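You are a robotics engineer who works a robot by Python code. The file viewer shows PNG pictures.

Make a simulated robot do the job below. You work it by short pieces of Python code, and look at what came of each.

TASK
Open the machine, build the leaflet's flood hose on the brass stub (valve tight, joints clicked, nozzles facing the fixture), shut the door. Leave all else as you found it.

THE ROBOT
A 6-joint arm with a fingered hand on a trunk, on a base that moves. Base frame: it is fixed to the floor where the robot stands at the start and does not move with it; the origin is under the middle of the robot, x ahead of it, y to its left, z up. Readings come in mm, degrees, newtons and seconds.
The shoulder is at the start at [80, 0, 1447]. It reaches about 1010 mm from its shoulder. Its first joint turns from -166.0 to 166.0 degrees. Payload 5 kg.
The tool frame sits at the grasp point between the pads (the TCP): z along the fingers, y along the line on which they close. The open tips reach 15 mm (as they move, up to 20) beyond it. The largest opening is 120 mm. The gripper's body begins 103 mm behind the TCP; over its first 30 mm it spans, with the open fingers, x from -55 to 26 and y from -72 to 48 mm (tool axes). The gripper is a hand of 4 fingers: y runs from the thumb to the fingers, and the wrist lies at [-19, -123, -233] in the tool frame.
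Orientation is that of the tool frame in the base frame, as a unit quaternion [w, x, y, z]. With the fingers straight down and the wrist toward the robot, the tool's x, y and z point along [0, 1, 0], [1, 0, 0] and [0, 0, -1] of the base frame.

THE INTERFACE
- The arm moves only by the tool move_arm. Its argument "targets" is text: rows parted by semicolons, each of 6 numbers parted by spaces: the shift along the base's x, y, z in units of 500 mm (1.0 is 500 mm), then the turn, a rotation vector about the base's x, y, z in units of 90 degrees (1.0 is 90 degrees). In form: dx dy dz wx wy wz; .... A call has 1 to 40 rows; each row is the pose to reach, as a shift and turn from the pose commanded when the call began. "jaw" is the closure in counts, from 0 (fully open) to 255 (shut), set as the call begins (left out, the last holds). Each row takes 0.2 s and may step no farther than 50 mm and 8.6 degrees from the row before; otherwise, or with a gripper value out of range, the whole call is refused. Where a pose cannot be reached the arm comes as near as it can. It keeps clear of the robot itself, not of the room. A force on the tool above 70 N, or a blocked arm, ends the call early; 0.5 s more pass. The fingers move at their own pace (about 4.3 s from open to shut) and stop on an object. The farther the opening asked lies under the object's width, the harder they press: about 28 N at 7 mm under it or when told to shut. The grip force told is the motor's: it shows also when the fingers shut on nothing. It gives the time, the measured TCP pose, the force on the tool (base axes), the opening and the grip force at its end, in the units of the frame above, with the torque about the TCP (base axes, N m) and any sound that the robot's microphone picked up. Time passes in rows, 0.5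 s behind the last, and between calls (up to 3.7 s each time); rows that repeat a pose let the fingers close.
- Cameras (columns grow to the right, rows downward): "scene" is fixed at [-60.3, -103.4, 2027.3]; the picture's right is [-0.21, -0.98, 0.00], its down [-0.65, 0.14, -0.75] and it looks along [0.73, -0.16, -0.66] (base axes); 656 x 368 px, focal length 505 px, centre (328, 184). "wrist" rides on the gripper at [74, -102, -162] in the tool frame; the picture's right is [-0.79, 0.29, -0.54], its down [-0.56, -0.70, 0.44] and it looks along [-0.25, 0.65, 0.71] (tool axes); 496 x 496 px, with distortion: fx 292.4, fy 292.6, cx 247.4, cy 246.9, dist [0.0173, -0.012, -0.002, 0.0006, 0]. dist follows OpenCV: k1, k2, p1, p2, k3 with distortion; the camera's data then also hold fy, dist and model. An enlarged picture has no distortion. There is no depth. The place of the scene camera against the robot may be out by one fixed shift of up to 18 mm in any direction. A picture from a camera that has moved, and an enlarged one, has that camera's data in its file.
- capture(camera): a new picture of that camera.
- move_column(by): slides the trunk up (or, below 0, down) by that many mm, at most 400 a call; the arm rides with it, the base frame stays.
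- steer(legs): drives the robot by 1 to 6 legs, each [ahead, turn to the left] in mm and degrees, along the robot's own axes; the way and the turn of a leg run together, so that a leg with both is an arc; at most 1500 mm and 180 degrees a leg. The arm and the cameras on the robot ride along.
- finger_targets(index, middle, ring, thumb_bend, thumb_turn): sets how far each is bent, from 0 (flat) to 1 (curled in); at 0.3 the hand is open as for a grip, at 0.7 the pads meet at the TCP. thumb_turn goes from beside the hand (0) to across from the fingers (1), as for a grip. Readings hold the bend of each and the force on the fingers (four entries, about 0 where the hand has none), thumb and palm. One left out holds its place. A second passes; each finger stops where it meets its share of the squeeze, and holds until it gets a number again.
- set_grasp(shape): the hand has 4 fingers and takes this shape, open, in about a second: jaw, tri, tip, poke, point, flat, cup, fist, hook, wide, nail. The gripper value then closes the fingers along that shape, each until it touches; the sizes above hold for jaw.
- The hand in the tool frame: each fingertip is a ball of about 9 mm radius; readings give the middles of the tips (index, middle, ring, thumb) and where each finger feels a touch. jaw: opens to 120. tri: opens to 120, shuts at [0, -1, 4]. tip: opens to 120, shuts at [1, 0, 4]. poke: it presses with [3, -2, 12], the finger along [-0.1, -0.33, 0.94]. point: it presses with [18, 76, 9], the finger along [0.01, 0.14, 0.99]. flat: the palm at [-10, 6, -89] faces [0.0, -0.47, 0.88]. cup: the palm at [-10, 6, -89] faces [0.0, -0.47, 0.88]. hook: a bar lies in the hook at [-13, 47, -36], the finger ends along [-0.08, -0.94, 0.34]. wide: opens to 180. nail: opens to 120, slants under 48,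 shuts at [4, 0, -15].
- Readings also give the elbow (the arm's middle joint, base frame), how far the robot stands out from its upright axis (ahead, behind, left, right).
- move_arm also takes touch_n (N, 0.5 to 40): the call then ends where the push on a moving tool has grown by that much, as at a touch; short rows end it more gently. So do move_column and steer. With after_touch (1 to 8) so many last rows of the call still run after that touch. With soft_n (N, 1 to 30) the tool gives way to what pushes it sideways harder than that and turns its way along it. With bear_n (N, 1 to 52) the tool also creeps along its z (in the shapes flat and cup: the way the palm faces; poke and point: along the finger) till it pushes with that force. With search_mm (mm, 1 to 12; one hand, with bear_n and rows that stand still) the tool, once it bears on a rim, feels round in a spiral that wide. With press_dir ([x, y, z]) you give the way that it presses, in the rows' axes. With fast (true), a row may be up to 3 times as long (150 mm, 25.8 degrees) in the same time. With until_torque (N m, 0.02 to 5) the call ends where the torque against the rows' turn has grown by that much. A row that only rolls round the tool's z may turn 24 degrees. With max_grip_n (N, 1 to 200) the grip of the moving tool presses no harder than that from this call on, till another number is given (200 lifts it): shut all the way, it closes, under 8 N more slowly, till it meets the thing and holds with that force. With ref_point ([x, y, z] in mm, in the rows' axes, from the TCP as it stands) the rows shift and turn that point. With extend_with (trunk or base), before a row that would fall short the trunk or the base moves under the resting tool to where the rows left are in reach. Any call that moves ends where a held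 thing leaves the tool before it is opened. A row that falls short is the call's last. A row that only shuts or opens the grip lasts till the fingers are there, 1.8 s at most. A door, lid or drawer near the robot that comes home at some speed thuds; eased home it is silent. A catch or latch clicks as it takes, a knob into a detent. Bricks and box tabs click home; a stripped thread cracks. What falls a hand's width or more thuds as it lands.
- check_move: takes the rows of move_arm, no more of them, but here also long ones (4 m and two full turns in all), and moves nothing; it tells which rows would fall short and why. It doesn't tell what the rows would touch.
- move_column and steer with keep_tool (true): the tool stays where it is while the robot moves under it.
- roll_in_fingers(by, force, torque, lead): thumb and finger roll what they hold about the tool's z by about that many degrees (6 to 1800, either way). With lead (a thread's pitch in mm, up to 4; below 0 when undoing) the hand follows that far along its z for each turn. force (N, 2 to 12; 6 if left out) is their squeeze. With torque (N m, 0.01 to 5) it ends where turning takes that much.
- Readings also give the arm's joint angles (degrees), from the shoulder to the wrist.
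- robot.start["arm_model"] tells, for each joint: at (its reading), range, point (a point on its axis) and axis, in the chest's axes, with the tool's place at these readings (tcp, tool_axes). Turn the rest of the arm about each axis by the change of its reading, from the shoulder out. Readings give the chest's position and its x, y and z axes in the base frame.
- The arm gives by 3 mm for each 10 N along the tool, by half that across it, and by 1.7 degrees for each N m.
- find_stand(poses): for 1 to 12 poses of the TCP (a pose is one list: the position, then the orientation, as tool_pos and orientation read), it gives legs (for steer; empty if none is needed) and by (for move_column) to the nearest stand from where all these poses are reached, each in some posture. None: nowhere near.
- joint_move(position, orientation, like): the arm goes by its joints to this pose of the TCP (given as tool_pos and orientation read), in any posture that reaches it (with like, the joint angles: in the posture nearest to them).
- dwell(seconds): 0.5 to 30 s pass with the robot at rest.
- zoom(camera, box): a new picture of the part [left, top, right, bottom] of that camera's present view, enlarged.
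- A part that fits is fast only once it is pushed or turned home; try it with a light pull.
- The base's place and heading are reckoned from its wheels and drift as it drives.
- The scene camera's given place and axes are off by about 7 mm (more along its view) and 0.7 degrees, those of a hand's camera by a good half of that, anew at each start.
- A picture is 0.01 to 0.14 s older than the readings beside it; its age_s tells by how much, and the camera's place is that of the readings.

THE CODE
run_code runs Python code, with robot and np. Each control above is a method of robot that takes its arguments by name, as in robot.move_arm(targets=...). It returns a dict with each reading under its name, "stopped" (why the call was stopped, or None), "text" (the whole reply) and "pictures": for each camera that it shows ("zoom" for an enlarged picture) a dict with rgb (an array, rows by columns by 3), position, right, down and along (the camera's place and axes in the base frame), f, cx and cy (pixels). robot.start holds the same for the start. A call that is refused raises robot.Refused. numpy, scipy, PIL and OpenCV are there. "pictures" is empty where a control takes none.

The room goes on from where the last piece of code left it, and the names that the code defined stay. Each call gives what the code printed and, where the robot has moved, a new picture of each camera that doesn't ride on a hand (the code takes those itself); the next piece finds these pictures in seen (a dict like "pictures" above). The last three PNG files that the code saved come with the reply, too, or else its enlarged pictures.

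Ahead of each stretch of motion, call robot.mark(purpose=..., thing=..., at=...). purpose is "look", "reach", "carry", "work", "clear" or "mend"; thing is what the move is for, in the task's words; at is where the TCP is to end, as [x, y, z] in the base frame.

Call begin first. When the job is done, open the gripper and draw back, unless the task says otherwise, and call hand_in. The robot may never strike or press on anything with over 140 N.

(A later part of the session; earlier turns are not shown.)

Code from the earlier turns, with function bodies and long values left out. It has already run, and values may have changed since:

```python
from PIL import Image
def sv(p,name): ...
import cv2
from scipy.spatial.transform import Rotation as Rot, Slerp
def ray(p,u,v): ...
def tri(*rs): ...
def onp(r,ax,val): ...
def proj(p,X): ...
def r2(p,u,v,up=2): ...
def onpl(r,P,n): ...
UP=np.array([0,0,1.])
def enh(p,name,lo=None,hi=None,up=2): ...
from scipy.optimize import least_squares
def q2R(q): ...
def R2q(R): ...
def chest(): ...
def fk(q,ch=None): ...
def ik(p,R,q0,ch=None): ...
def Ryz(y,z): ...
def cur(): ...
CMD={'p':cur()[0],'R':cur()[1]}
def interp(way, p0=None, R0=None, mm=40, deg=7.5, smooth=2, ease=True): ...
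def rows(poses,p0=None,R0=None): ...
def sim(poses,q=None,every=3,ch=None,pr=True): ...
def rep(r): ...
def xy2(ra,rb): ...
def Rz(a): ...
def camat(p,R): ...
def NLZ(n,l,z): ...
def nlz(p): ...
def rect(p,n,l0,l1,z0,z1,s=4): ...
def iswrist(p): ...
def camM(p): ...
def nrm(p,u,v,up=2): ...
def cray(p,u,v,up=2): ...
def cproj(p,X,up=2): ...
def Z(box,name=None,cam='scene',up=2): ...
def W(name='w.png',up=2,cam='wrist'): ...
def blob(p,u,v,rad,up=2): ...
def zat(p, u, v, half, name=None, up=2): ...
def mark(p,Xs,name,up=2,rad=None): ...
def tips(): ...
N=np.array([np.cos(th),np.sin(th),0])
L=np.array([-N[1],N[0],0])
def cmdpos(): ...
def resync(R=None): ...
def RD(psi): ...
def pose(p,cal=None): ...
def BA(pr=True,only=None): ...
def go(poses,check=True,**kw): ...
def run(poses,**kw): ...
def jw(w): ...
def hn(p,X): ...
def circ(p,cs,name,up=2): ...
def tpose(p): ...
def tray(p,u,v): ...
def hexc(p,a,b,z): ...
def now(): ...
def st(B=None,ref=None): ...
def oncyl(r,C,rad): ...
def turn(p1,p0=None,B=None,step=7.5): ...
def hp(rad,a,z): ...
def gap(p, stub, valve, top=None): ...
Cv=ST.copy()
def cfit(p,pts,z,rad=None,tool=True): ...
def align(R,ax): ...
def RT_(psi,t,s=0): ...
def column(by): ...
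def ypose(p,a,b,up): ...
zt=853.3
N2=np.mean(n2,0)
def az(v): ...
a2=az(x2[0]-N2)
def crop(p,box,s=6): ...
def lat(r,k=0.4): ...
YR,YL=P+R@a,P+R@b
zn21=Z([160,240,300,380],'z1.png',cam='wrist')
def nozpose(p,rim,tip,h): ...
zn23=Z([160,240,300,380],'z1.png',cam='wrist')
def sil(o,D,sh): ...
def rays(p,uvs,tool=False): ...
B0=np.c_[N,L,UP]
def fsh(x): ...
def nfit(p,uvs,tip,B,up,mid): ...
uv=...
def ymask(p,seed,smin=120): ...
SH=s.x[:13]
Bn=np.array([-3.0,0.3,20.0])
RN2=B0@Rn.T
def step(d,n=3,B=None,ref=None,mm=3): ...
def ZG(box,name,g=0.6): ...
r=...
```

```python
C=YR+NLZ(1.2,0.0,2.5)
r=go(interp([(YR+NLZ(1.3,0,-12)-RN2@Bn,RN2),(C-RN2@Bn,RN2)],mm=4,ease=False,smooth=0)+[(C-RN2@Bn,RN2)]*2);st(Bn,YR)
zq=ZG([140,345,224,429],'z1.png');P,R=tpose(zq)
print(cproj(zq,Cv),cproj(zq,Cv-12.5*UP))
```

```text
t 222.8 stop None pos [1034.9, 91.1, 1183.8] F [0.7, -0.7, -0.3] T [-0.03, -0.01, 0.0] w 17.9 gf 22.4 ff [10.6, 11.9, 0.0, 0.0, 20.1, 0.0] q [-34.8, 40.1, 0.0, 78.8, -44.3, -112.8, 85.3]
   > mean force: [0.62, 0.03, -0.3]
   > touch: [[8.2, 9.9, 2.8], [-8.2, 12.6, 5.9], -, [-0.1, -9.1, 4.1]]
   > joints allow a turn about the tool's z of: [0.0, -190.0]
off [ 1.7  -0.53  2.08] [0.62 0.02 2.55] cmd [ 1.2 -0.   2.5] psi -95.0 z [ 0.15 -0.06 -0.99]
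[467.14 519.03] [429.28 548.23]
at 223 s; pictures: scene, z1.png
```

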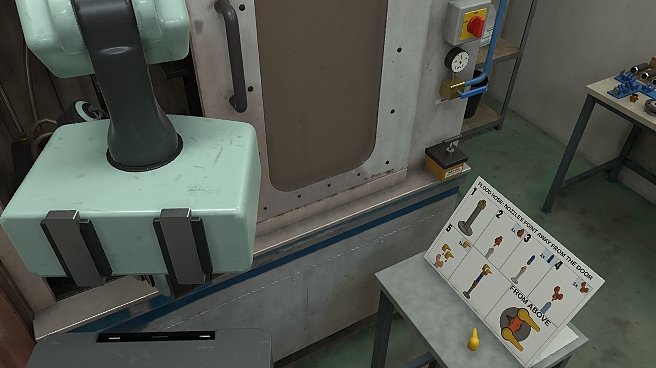

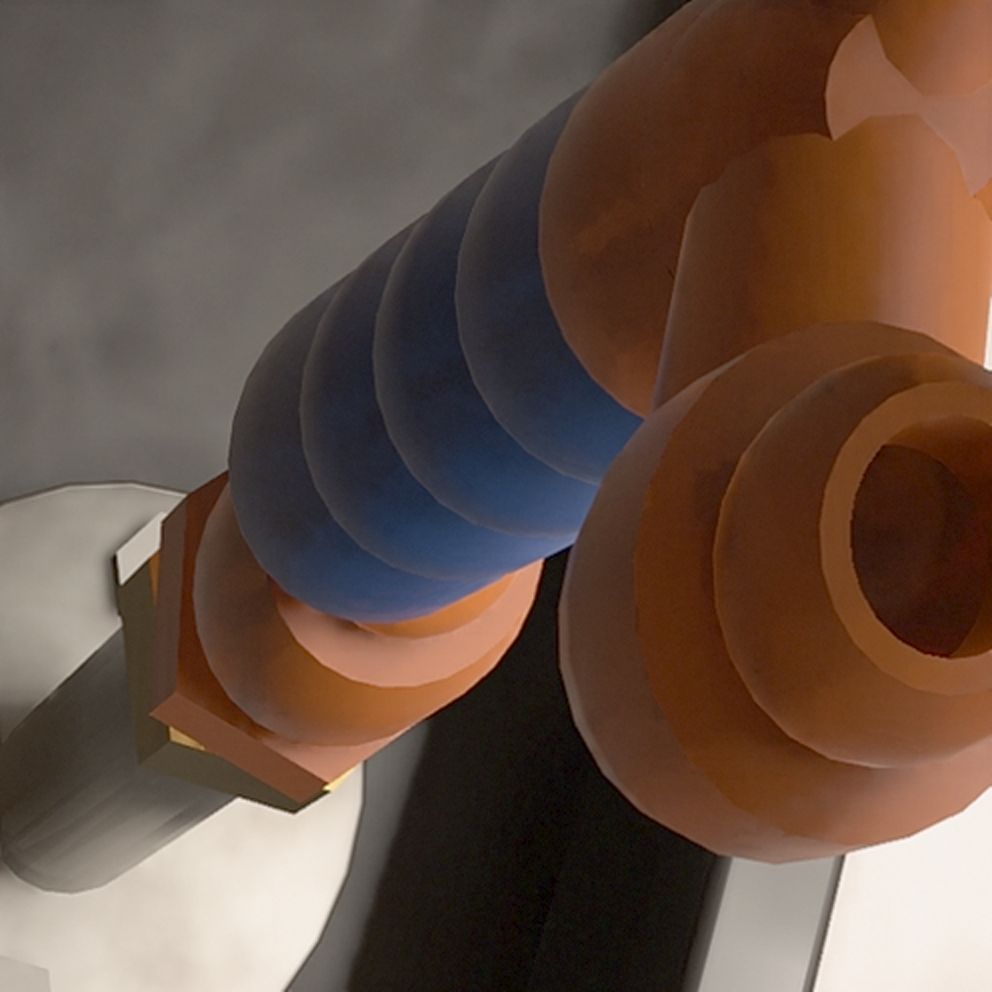

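```python
def stack(p,valve,foot,sock,lift):
    v=cfit(p,valve,Cv[2]-12.5,12,False);b=cfit(p,foot,Cv[2]-12.5+lift,12.4,False);t=cfit(p,sock,Cv[2]-12.5+lift+80.5,12.4,False)
    print('valve',nlz(v-Cv),'foot-valve',nlz(b-v),'sock-foot',nlz(t-b));return v,b,t
v,b,t=stack(zq,[(278,600),(300,645),(345,677),(400,687),(460,675),(510,640),(538,590)],[(229,480),(240,530),(275,582),(320,612),(370,622)],[(540,230),(548,305),(590,380),(643,418)],15.5)
P,R=tpose(zq);Bf=R.T@(b-P);axs=R.T@(b-t)
yl=onp(cray(zq,952,537),2,YL[2]+15.5);print('left ball',nlz(yl-t),'nozzle',nlz(P+R@Bn-t))
RN3=align(R,axs)@R.T@RN2;print(np.degrees(Rot.from_matrix(RN3@RN2.T).as_rotvec()))
Cf=CMD['p']+RN2@Bf-(b-v)*[1,1,0]
ps=interp([(Cf-RN3@Bf,RN3)],mm=2,deg=1.0,ease=False);sim(ps,every=1)
r=go(ps+ps[-1:]);st(Bn,YR)
zq=ZG([140,345,224,429],'z1.png')
```

```text
valve [  1.83  -0.64 -12.5 ] foot-valve [ 7.13 -1.14 15.5 ] sock-foot [-3.73  1.63 80.5 ]
left ball [-1.68 29.02 57.06] nozzle [ -3.26 -27.81  43.63]
[ 0.35  2.87 -0.  ]
0 [1036.   91. 1184.] q [ -35.   41.   79.  -44. -114.   84.] dq1 el [ 671.   79. 1274.] wr [ 959.  207. 1408.] 
1 [1036.   90. 1183.] q [ -34.   41.   78.  -44. -114.   84.] dq1 el [ 674.   79. 1277.] wr [ 963.  206. 1409.] 
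2 [1036.   89. 1183.] q [ -34.   42.   77.  -43. -115.   83.] dq1 el [ 677.   78. 1280.] wr [ 966.  205. 1410.] 
t 223.8 stop None pos [1035.9, 88.6, 1182.8] F [0.0, 0.1, -0.5] T [-0.02, -0.03, -0.02] w 17.9 gf 21.8 ff [10.6, 11.7, 0.0, 0.1, 20.1, 0.0] q [-34.0, 41.5, 0.0, 76.9, -43.2, -114.2, 84.0]
   > touch: [[7.3, 10.9, 3.4], [-9.0, 12.6, 5.7], -, [0.4, -9.4, 4.0]]
   > joints allow a turn about the tool's z of: [0.0, -190.0]
off [-1.28 -1.99  2.68] [-0.05 -2.23  1.55] cmd [-0.2  -1.36  2.1 ] psi -95.0 z [ 0.11 -0.04 -0.99]
at 224 s; pictures: scene, z1.png
```

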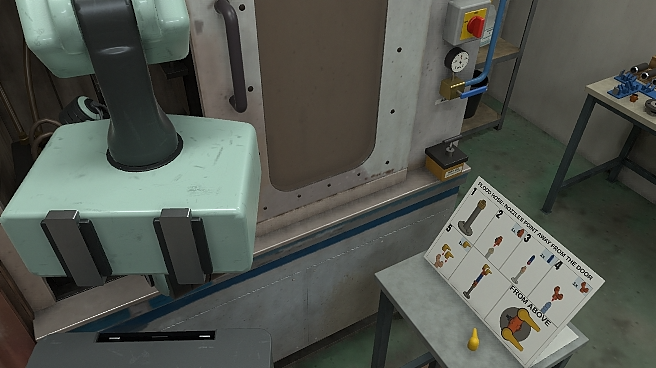

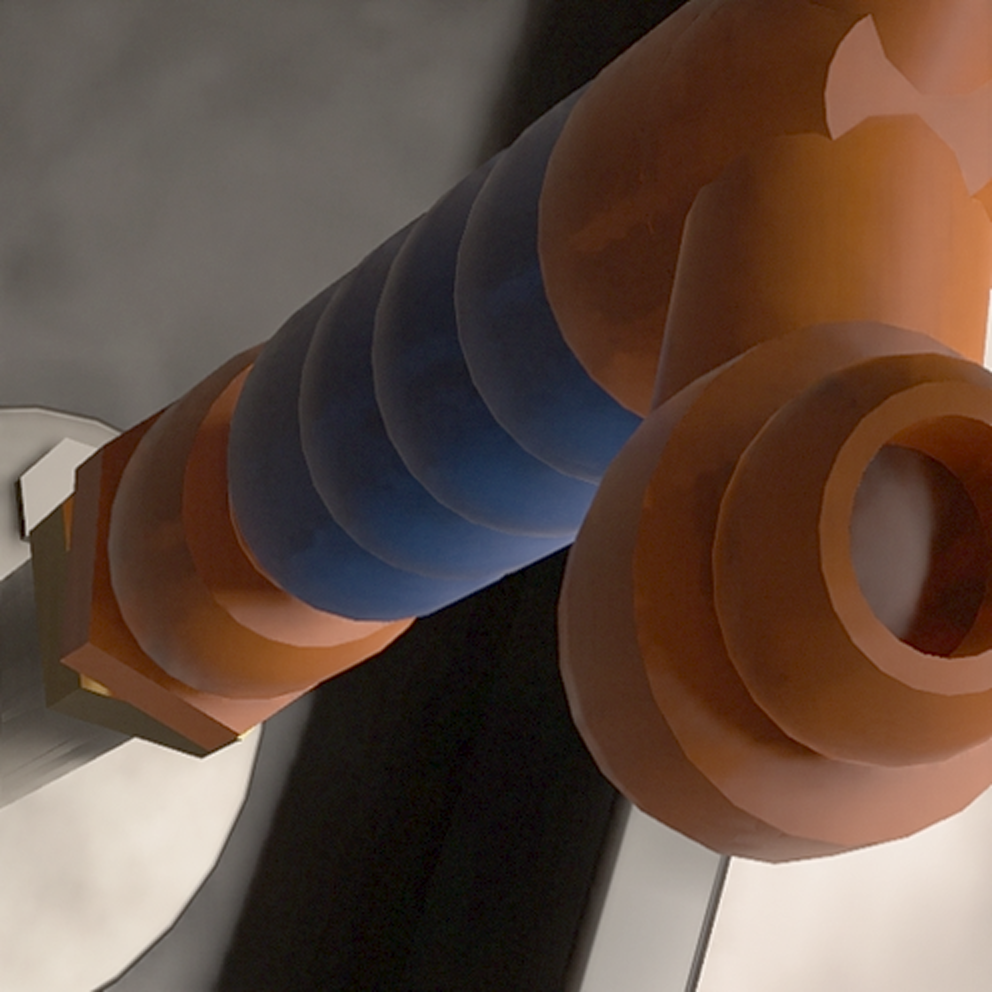

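```python
v,b,t=stack(zq,[(184,500),(196,565),(230,615),(280,642),(330,645),(200,430),(235,380)],[(228,480),(239,530),(274,582),(320,612),(370,621)],[(539,230),(547,305),(590,380),(643,418)],15)
off=(b-v)*[1,1,0]
r=step(-10*UP-off*0.7,3,Bn,YR)
if r['mean force'][2]<2:
    r=step(-10*UP+0.8*L,3,Bn,YR,mm=2.5)
zq=ZG([140,345,224,429],'z1.png')
```

```text
valve [  1.    -0.34 -12.5 ] foot-valve [-0.37 -0.49 15.  ] sock-foot [-0.37 -0.36 80.5 ]
cmd [ 0.06 -1.02 -7.9 ] meas [-0.35  0.26 -7.45] F [ 0.59  0.09 -0.85] T [0.0, -0.03, -0.02] None None
cmd [  0.06  -0.22 -17.9 ] meas [ -0.25  -0.91 -14.25] F [ 0.89 -1.38  8.94] T [0.01, 0.01, 0.02] None None
at 227 s; pictures: scene, z1.png
```

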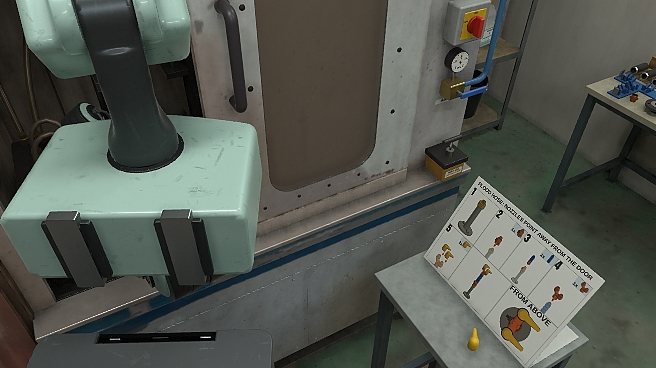

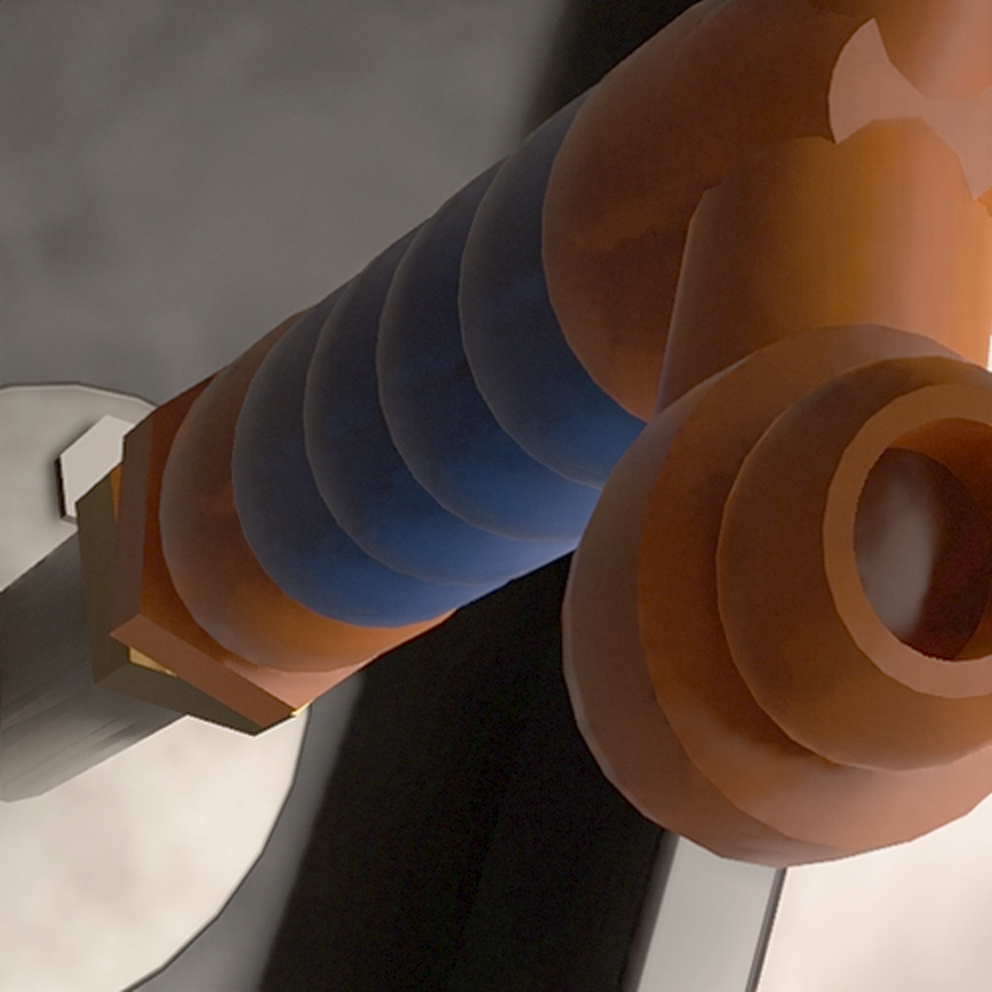

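```python
for i in range(5):
    f=np.array(r['mean force']);fz=f[2]
    if r.get('heard') or fz>19: break
    e=(f+0.2*(fz+3)*L)*[1,1,0]
    r=step(-2.0*UP+np.clip(0.5*e,-1.2,1.2),3,Bn,YR)
zq2=ZG([140,345,224,429],'z1.png')
```

```text
cmd [  0.51   0.28 -19.9 ] meas [  0.32  -0.87 -14.46] F [ 0.36 -1.91 10.74] T [-0.04, 0.01, 0.0] None None
cmd [  0.68   0.7  -21.9 ] meas [  1.87  -0.26 -14.15] F [ 0.46 -2.45 12.69] T [-0.09, 0.01, -0.02] snap None
at 228 s; pictures: scene, z1.png
```

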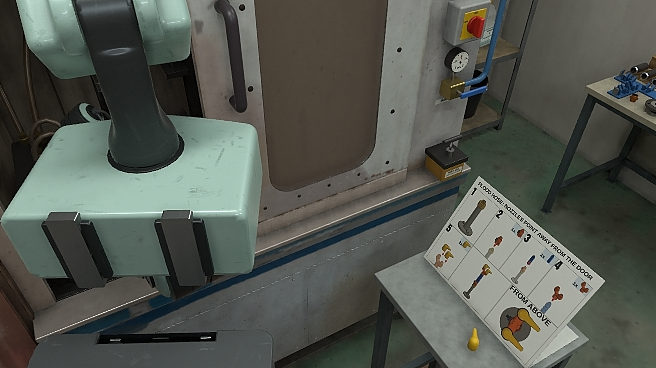

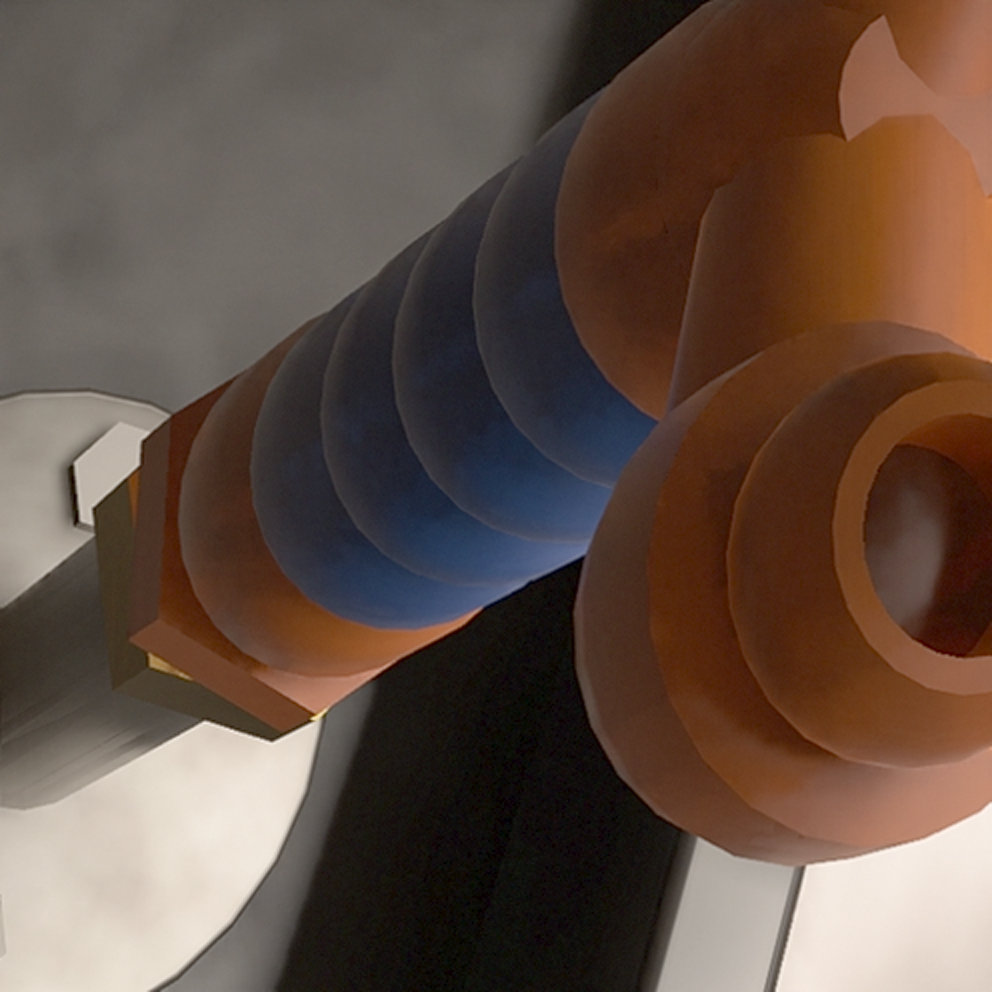

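```python
robot.mark(purpose='work',thing='hose joints',at=(YR-12*UP-RN3@Bn).tolist())
def unload(r,B,ref,sgn,zmax):
    for i in range(9):
        f=np.array(r['mean force']);fz=f[2]
        if fz<-1.3 or (CMD['p']+CMD['R']@B-ref)[2]>zmax: break
        dz=min(3.0,max(0.8,(fz+1)/2.5));e=(f+sgn*0.18*max(fz-1.6*dz,0)*L)*[1,1,0]
        r=step(dz*UP+np.clip(0.5*e,-1.2,1.2),3,B,ref)
        if r.get('heard'): break
    return r
r=unload(r,Bn,YR,1,-10.5)
```

```text
cmd [  0.91   0.19 -18.9 ] meas [  1.77  -0.3  -13.95] F [ 0.42 -0.91  9.13] T [-0.03, 0.02, -0.02] None None
cmd [  1.12   0.12 -15.9 ] meas [  1.49   0.82 -15.15] F [ 0.03 -0.88  3.46] T [-0.03, 0.0, -0.04] None None
cmd [  1.14  -0.26 -14.12] meas [  1.31   0.7  -15.05] F [ 0.02 -0.46  2.31] T [-0.05, 0.0, -0.03] None None
cmd [  1.15  -0.48 -12.79] meas [  1.34   0.8  -14.75] F [-0.1   0.15 -0.86] T [0.0, -0.01, -0.07] None None
cmd [  1.1   -0.4  -11.99] meas [  1.68   0.91 -14.65] F [-0.29  0.11 -2.31] T [0.0, 0.02, -0.04] None None
at 232 s; pictures: scene
```

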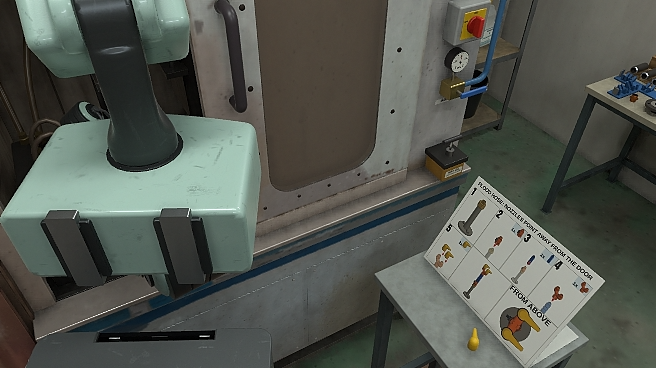

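```python
T=CMD['p']-2.2*UP
robot.mark(purpose='clear',thing='first nozzle',at=(T+48*UP).tolist())
ps=[(T,RN3)]*4+interp([(T+48*UP,RT_(-91,16))],p0=T,R0=RN3,mm=12);sim(ps,every=2)
r=go(ps,jaw=jw(38));st(Bn,YR)
zy6=ZG([130,250,310,430],'z1.png');print(cproj(zy6,YL),cproj(zy6,YR-12.5*UP+42*N+17*UP))
```

```text
0 [1037.   91. 1167.] q [ -34.   41.   76.  -42. -113.   85.] dq1 el [ 673.   78. 1277.] wr [ 967.  207. 1394.] 
2 [1037.   91. 1167.] q [ -34.   41.   76.  -42. -113.   85.] dq0 el [ 673.   78. 1277.] wr [ 967.  207. 1394.] 
4 [1037.   91. 1173.] q [ -34.   40.   78.  -43. -113.   85.] dq2 el [ 670.   77. 1274.] wr [ 962.  204. 1400.] 
6 [1037.   91. 1197.] q [ -34.   38.   85.  -42. -112.   83.] dq4 el [ 661.   72. 1264.] wr [ 940.  194. 1420.] 
8 [1037.   91. 1215.] q [ -34.   37.   90.  -42. -111.   82.] dq2 el [ 655.   70. 1257.] wr [ 924.  187. 1434.] 
t 234.2 stop None pos [1035.6, 91.5, 1215.8] F [-0.4, 0.8, 0.1] T [0.0, -0.01, 0.01] w 38.6 gf 0.0 ff [0.0, 0.0, 0.0, 0.1, 0.0, 0.0] q [-34.0, 37.2, 0.0, 89.9, -42.1, -111.2, 82.4]
   > joints allow a turn about the tool's z of: [0.0, -190.0]
off [ 3.45 -0.21 34.62] [ 3.97  1.03 34.69] cmd [ 4.68 -0.1  33.95] psi -91.5 z [ 0.28 -0.01 -0.96]
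[400.99 847.92] [278.98 335.  ]
at 234 s; pictures: scene, z1.png
```

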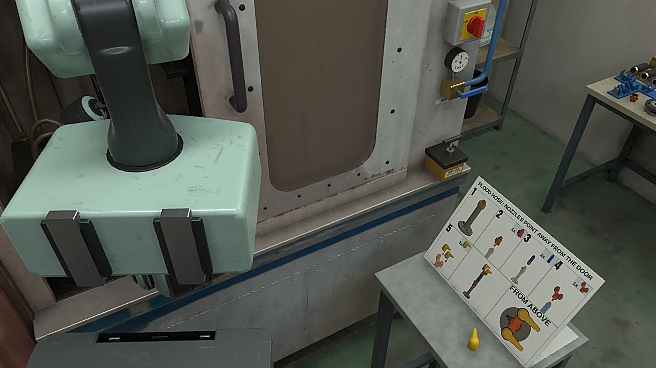

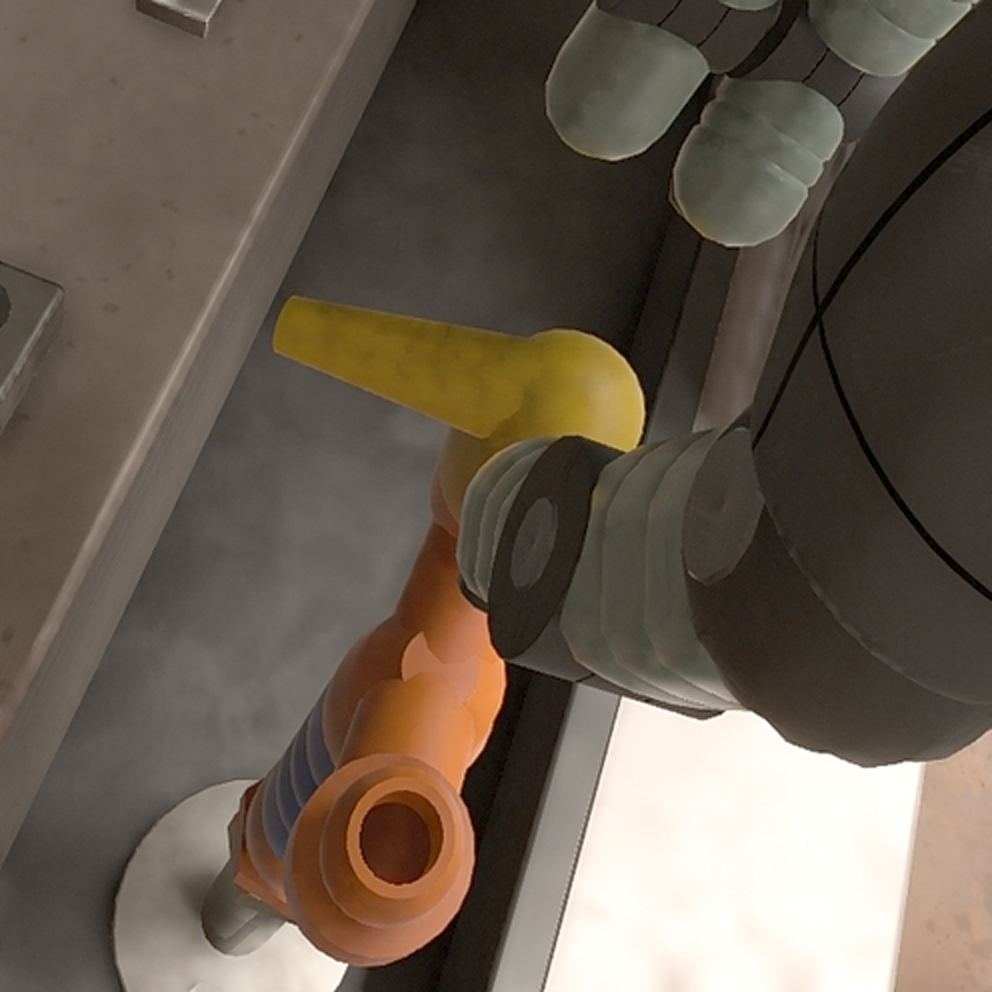

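```python
yl=onp(cray(zy6,400,837),2,YL[2]);print(nlz(yl-YL))
R2=RT_(a2+1.9-90,16);G2=N2+14.5*UP-R2@np.array([-0.3,1.0,4.5])
robot.mark(purpose='reach',thing='second nozzle',at=G2.tolist())
ps=interp([(NLZ(880,-215,1208),RT_(-78,22,10)),(NLZ(660,-480,1060),RT_(-95,16)),(G2+42*UP,R2)]);sim(ps,every=4)
r=go(ps,jaw=jw(44))
zn30=Z([160,240,300,380],cam='wrist');tip2=N2+18.2*UP+42.2*Rz(a2+1.9)@N;circ(zn30,[(N2,12.5),(tip2,1)],'z1.png');print(cur()[0]-CMD['p'],cproj(zn30,tip2))
```

```text
[ 0.57 -1.12  0.  ]
0 [1011.   82. 1214.] q [ -35.   33.   97.  -44. -112.   79.] dq8 el [ 632.   63. 1238.] wr [ 891.  179. 1428.] 
4 [ 895.   14. 1193.] q [ -35.   10.  126.  -47. -106.   71.] dq4 el [ 498.    3. 1164.] wr [ 738.  112. 1382.] 
8 [ 837. -114. 1133.] q [-16.  -3. 133. -36. -98.  68.] dq6 el [ 417.  -40. 1150.] wr [ 702.  -12. 1337.] 
12 [ 780. -245. 1073.] q [ 10.  -9. 129. -23. -86.  57.] dq7 el [ 376.  -32. 1150.] wr [ 670. -141. 1289.] 
16 [ 712. -373. 1020.] q [ 32.  -9. 120. -17. -75.  51.] dq5 el [ 385.  -26. 1150.] wr [ 627. -251. 1239.] 
20 [ 639. -500.  970.] q [ 50.  -1. 104. -16. -66.  50.] dq5 el [ 416.  -67. 1151.] wr [ 586. -361. 1189.] 
24 [ 569. -620.  923.] q [ 60.  11.  81. -20. -57.  57.] dq6 el [ 439. -151. 1166.] wr [ 551. -473. 1141.] 
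25 [ 557. -642.  914.] q [ 62.  14.  76. -20. -55.  58.] dq5 el [ 441. -170. 1173.] wr [ 543. -495. 1133.] 
t 240.0 stop None pos [556.7, -644.2, 913.6] F [0.3, -0.7, 0.2] T [-0.02, 0.01, -0.02] w 43.2 gf 0.1 ff [0.0, 0.1, 0.0, 0.1, 0.0, 0.1] q [62.1, 14.2, 0.0, 74.8, -20.4, -53.9, 58.8]
   > joints allow a turn about the tool's z of: [80.0, -120.0]
[-0.08 -1.91 -0.61] [140.86 468.12]
at 240 s; pictures: scene, z1.png
```

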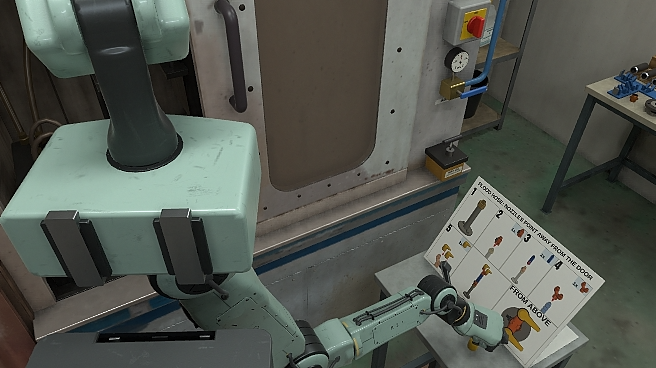

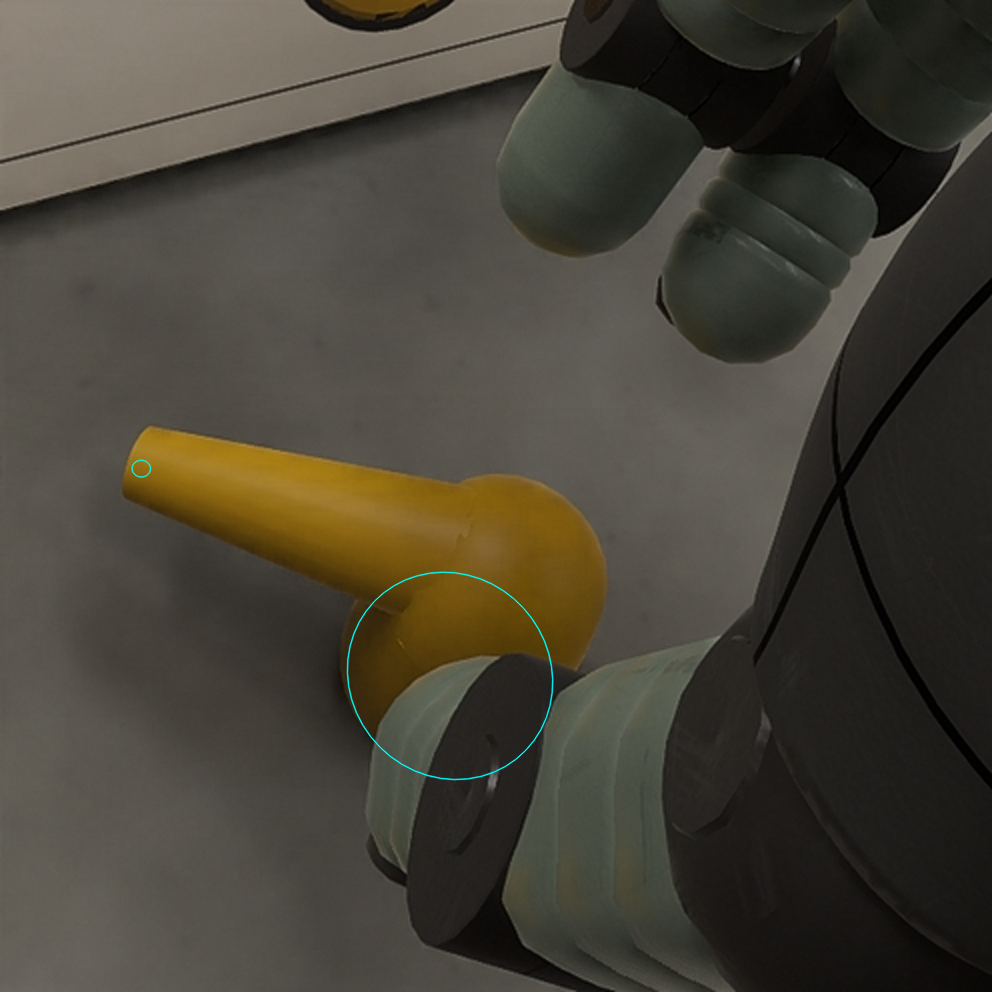

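```python
d=(onp(cray(zn30,136,461),2,tip2[2])-tip2);P,R=tpose(zn30);T=CMD['p']+(G2+d-P)*[1,1,0];T[2]=G2[2];print(R2.T@d,T-G2)
r=go(interp([(T,R2)],mm=12),jaw=jw(37));print(R2.T@(G2+d-cur()[0]))
zn31=Z([160,240,300,380],cam='wrist');hN=0.5*(cur()[0][2]+tpose(zn31)[0][2])-zt
r=go([(T,R2)]*5,jaw=255);print(r['fingertips'],R2.T@(G2+d-cur()[0]))
zn32=Z([160,240,300,380],'z1.png',cam='wrist');hN=0.5*hN+0.5*(0.5*(cur()[0][2]+tpose(zn32)[0][2])-zt);upN=tpose(zn32)[1].T@UP;print(hN)
```

```text
[0.8  0.55 0.23] [1.05 0.19 0.  ]
t 241.4 stop None pos [558.8, -643.7, 873.8] F [0.3, -0.1, 0.7] T [-0.01, 0.02, 0.02] w 35.1 gf 0.1 ff [0.1, 0.0, 0.1, 0.0, 0.0, 0.0] q [61.9, 15.4, 0.0, 66.2, -22.9, -47.0, 62.6]
   > joints allow a turn about the tool's z of: [70.0, -100.0]
[-1.99  0.28  1.08]
t 243.4 stop None pos [558.7, -643.4, 874.0] F [0.4, 0.2, 0.1] T [0.0, 0.0, -0.01] w 16.2 gf 22.2 ff [10.6, 11.3, 0.0, 0.0, 19.7, 0.0] q [61.9, 15.4, 0.0, 66.2, -22.9, -47.1, 62.6]
   > mean force: [-0.12, 0.03, 0.27]
   > touch: [[6.9, 10.6, 3.8], [-7.4, 12.2, 6.3], -, [-1.1, -11.9, 3.2]]
   > joints allow a turn about the tool's z of: [70.0, -100.0]
[[10.9, 14.5, 4.3], [-11.4, 17.3, 4.1], [-32.8, -6.9, -76.5], [0.4, -17.8, 2.9]] [-1.82  0.5   1.34]
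20.760784308354175
at 243 s; pictures: scene, z1.png
```

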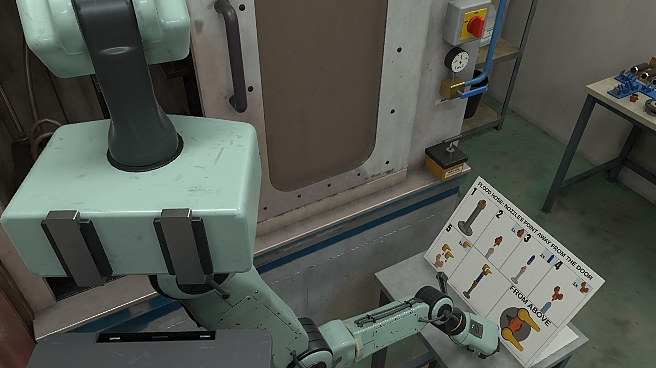

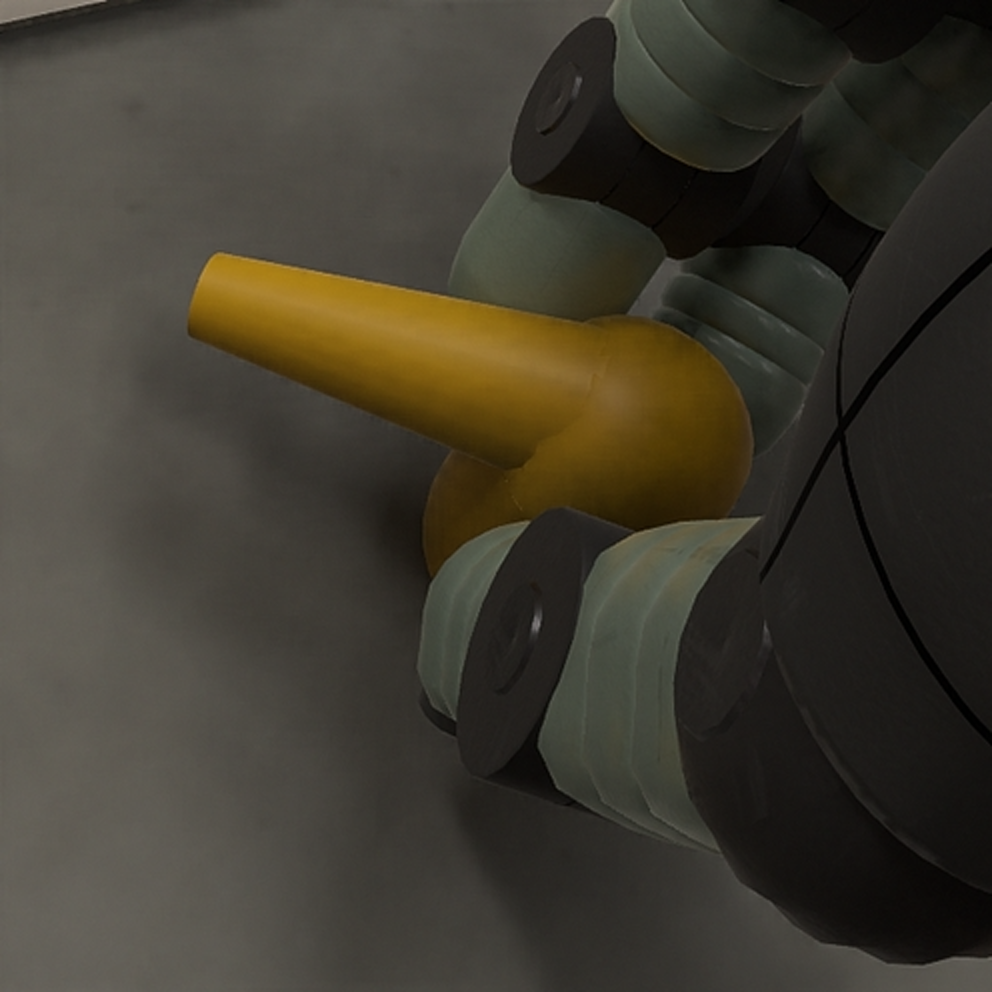

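```python
def nfit(p,uvs,tip,B,up,sg=0.25):
    o,D=rays(p,uvs,True);tr=tray(p,*tip);x0=np.array([1.,0,0]);x0-=up*(x0@up);x0/=np.linalg.norm(x0);R0=np.c_[x0,np.cross(up,x0),up]
    def f(v):
        Rn=R0@Rot.from_rotvec(np.radians(v[3:])).as_matrix();c=B+v[:3]
        return np.r_[sil(Rn.T@(o-c),D@Rn,SH)/0.3,np.cross(c+Rn@[SH[9],0,SH[10]]-tr[0],tr[1])/0.2,(v[:3]@up)/sg,v[3:5]/5]
    s=least_squares(f,np.zeros(6));Rn=R0@Rot.from_rotvec(np.radians(s.x[3:])).as_matrix();c=B+s.x[:3]
    print('base',c,'rot',s.x[3:],'at grip',c+15.5*Rn[:,2],'res',np.std(s.fun));return c,Rn
c=ymask(zn31,(600,400),120);print(c.min(0),c.max(0))
c=ymask(zn32,(600,400),120);c=c[(np.linalg.norm(c-[204,295],axis=1)>75)&((c[:,1]<498)|(c[:,0]<428))]
Bm,Rm=nfit(zn32,c,(204,295),-hN*upN,upN)
RM=B0@Rm.T;print(az(RM[:,1]),nlz(RM[:,2]))
YL2=(YL+yl)/2;T0=CMD['p'].copy();T=YL2+25*UP-RM@Bm
robot.mark(purpose='carry',thing='second nozzle',at=(T-37*UP).tolist())
ps=[(T0+4*UP,R2),(T0+14*UP,R2)]+interp([(T0+60*UP,R2),(NLZ(670,-480,1070),RT_(-98,16)),(NLZ(880,-195,1205),RT_(-80,24,10)),(T,RM)],p0=T0+14*UP,R0=R2);sim(ps,every=4)
r=go(ps);print(r['fingertips']);st(Bm,YL2)
zn33=ZG([160,240,300,380],'z1.png');print(cproj(zn33,YL2))
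w33=W()
```

```text
[185.5 240.5] [741.5 628.5]
base [-4.65 -0.57 20.28] rot [ 0.84 -1.85  2.39] at grip [-0.8  -0.26  5.27] res 2.3162003489351966
-92.43769046790601 [ 0.25 -0.03 -0.97]
0 [ 558. -642.  876.] q [ 62.  15.  68. -22. -48.  61.] dq2 el [ 444. -177. 1175.] wr [ 544. -494. 1095.] 
4 [ 584. -598.  947.] q [ 58.   8.  89. -18. -61.  54.] dq7 el [ 436. -132. 1161.] wr [ 559. -452. 1166.] 
8 [ 660. -470.  996.] q [ 45.  -3. 110. -17. -71.  52.] dq4 el [ 412.  -57. 1150.] wr [ 603. -333. 1214.] 
12 [ 736. -341. 1043.] q [ 25.  -8. 123. -21. -81.  55.] dq5 el [ 388.  -32. 1150.] wr [ 650. -220. 1262.] 
16 [ 801. -207. 1095.] q [  1.  -7. 131. -29. -92.  64.] dq7 el [ 391.  -39. 1150.] wr [ 688.  -99. 1307.] 
20 [ 851.  -69. 1151.] q [ -24.    0.  131.  -42. -102.   73.] dq6 el [ 440.  -32. 1152.] wr [ 711.   36. 1349.] 
24 [ 910.   63. 1201.] q [ -41.   14.  121.  -51. -107.   76.] dq4 el [ 517.   27. 1172.] wr [ 749.  162. 1384.] 
28 [1019.  143. 1207.] q [ -40.   39.   85.  -45. -114.   87.] dq8 el [ 650.   99. 1266.] wr [ 914.  247. 1425.] 
t 250.2 stop None pos [1020.5, 144.2, 1205.5] F [-0.2, 0.4, -0.3] T [-0.02, 0.0, 0.01] w 15.6 gf 22.3 ff [10.3, 10.4, 0.1, 0.1, 19.4, 0.0] q [-39.7, 38.7, 0.0, 84.8, -44.8, -113.5, 87.8]
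   > touch: [[7.3, 9.9, 4.8], [-8.8, 11.2, 6.3], -, [-1.0, -11.2, 2.3]]
   > joints allow a turn about the tool's z of: [0.0, -190.0]
[[10.9, 14.5, 4.3], [-12.1, 17.8, 4.6], [-33.1, -4.7, -78.4], [0.4, -17.8, 2.9]]
off [ 1.15 -0.85 22.89] [ 1.67  1.16 23.63] cmd [ 0.  0. 25.] psi -92.8 z [ 0.25 -0.04 -0.97]
[485.6  629.64]
at 250 s; pictures: scene, z1.png, w.png
```

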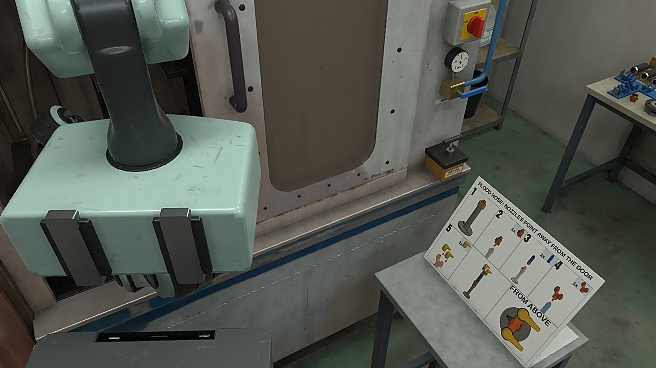

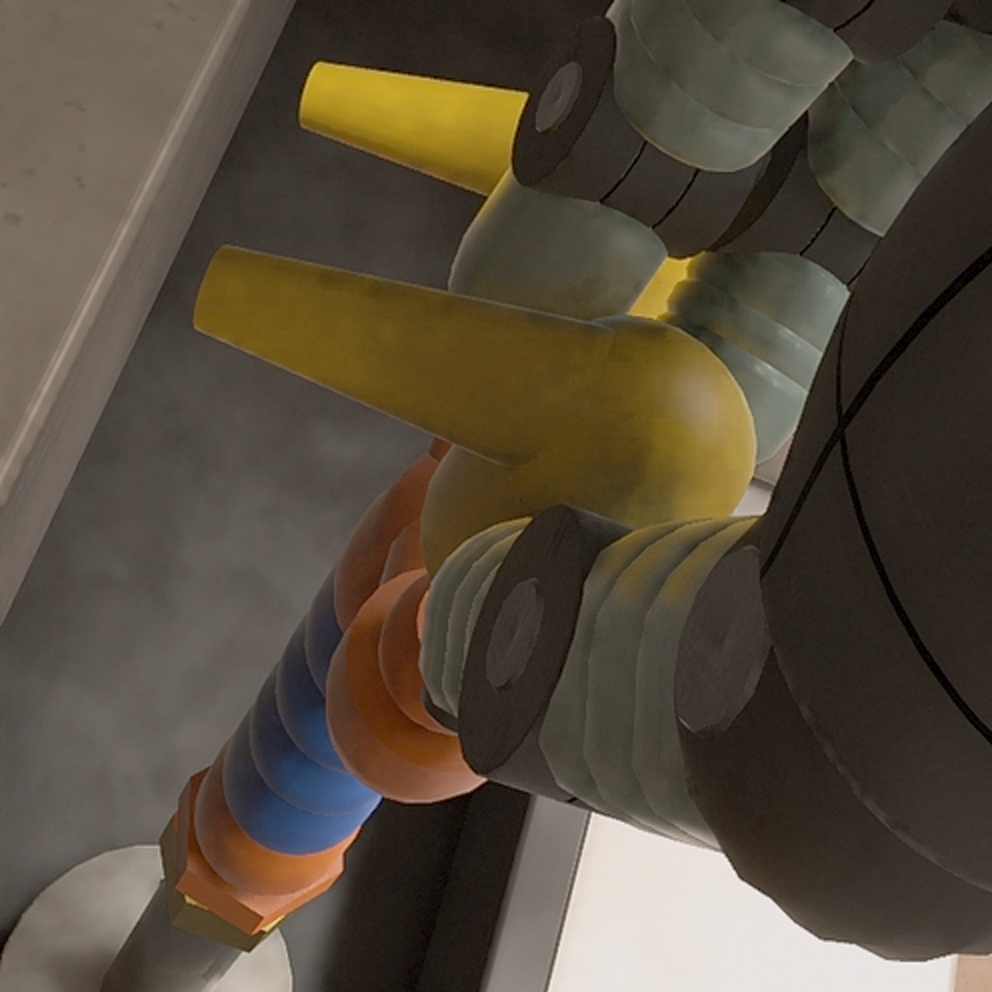

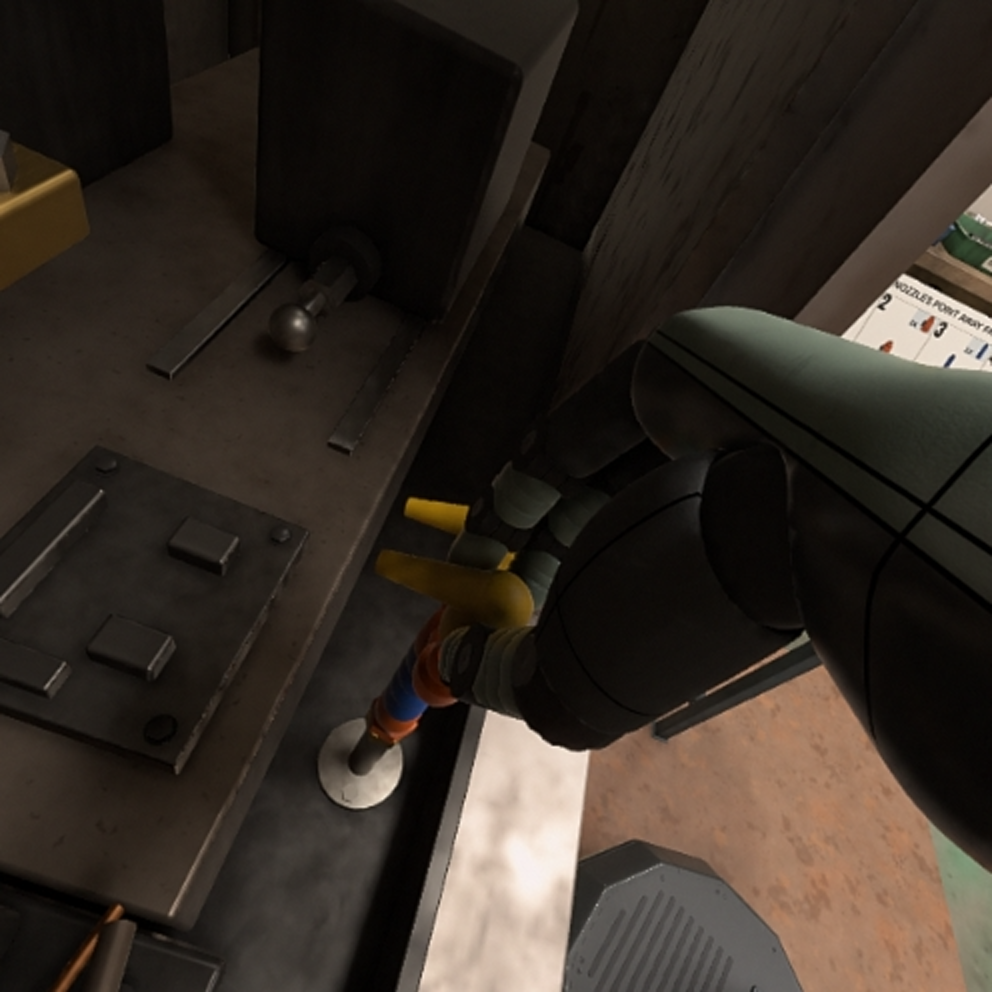

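```python
up1=tpose(zn21)[1].T@UP
Bc,Rc=nfit(zn23,uv,(213,279),-17.8*up1,up1);true_up=RN3.T@UP;print('first: fit up',Rc[:,2].round(3),'true',true_up.round(3));bias=true_up-Rc[:,2];print('bias deg',np.degrees(bias))
uv2=[(300,259),(400,281),(500,303),(570,318),(630,316),(680,331),(725,370),(752,425),(750,482),(280,366),(360,402),(430,434),(441,462),(426,492),(420,530),(425,562)]
Bm2,Rm2=nfit(zn33,uv2,(208,288),-hN*upN,upN)
def sfit(p,pts,C,rad=9.35):
    o,D=rays(p,pts);s=least_squares(lambda x:np.linalg.norm(np.cross(C+np.r_[x,0]-o,D),axis=1)-rad,[0,0]);return C+np.r_[s.x,0]
c=sfit(zn33,[(379,660),(388,700),(412,726),(450,738),(390,615),(420,580)],YL2-6.4*UP);print('ball',nlz(c-YL2))
P,R=tpose(zn33);print('rel',nlz(P+R@Bm2-c),'axis',np.degrees(nlz(R@Rm2[:,2])),np.degrees(nlz(R@(Rm2[:,2]+bias))),az(R@Rm2[:,0]))
g=dict(zn33);g['rgb']=(255*(zn33['rgb']/255.)**0.6).astype(np.uint8);circ(g,[(c-6.1*UP,12),(P+R@Bm2,12.4)],'z2.png')
```

```text
base [-2.24 -1.32 17.97] rot [ 1.83 -2.87  4.98] at grip [-0.29 -0.66  2.6 ] res 0.9102148054800335
first: fit up [ 0.13  0.04 -0.99] true [ 0.1   0.02 -0.99]
bias deg [-1.27 -1.24 -0.19]
base [-4.48 -2.1  20.42] rot [ 2.47 -5.08  0.79] at grip [-1.49 -1.36  5.23] res 0.6527949238065887
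ball [ 0.84  0.72 -6.4 ]
rel [ 0.58 -0.05 29.16] axis [-3.39 -1.21 57.18] [-4.61  0.09 57.02] -1.9698774131655334
at 250 s; pictures: z2.png
```

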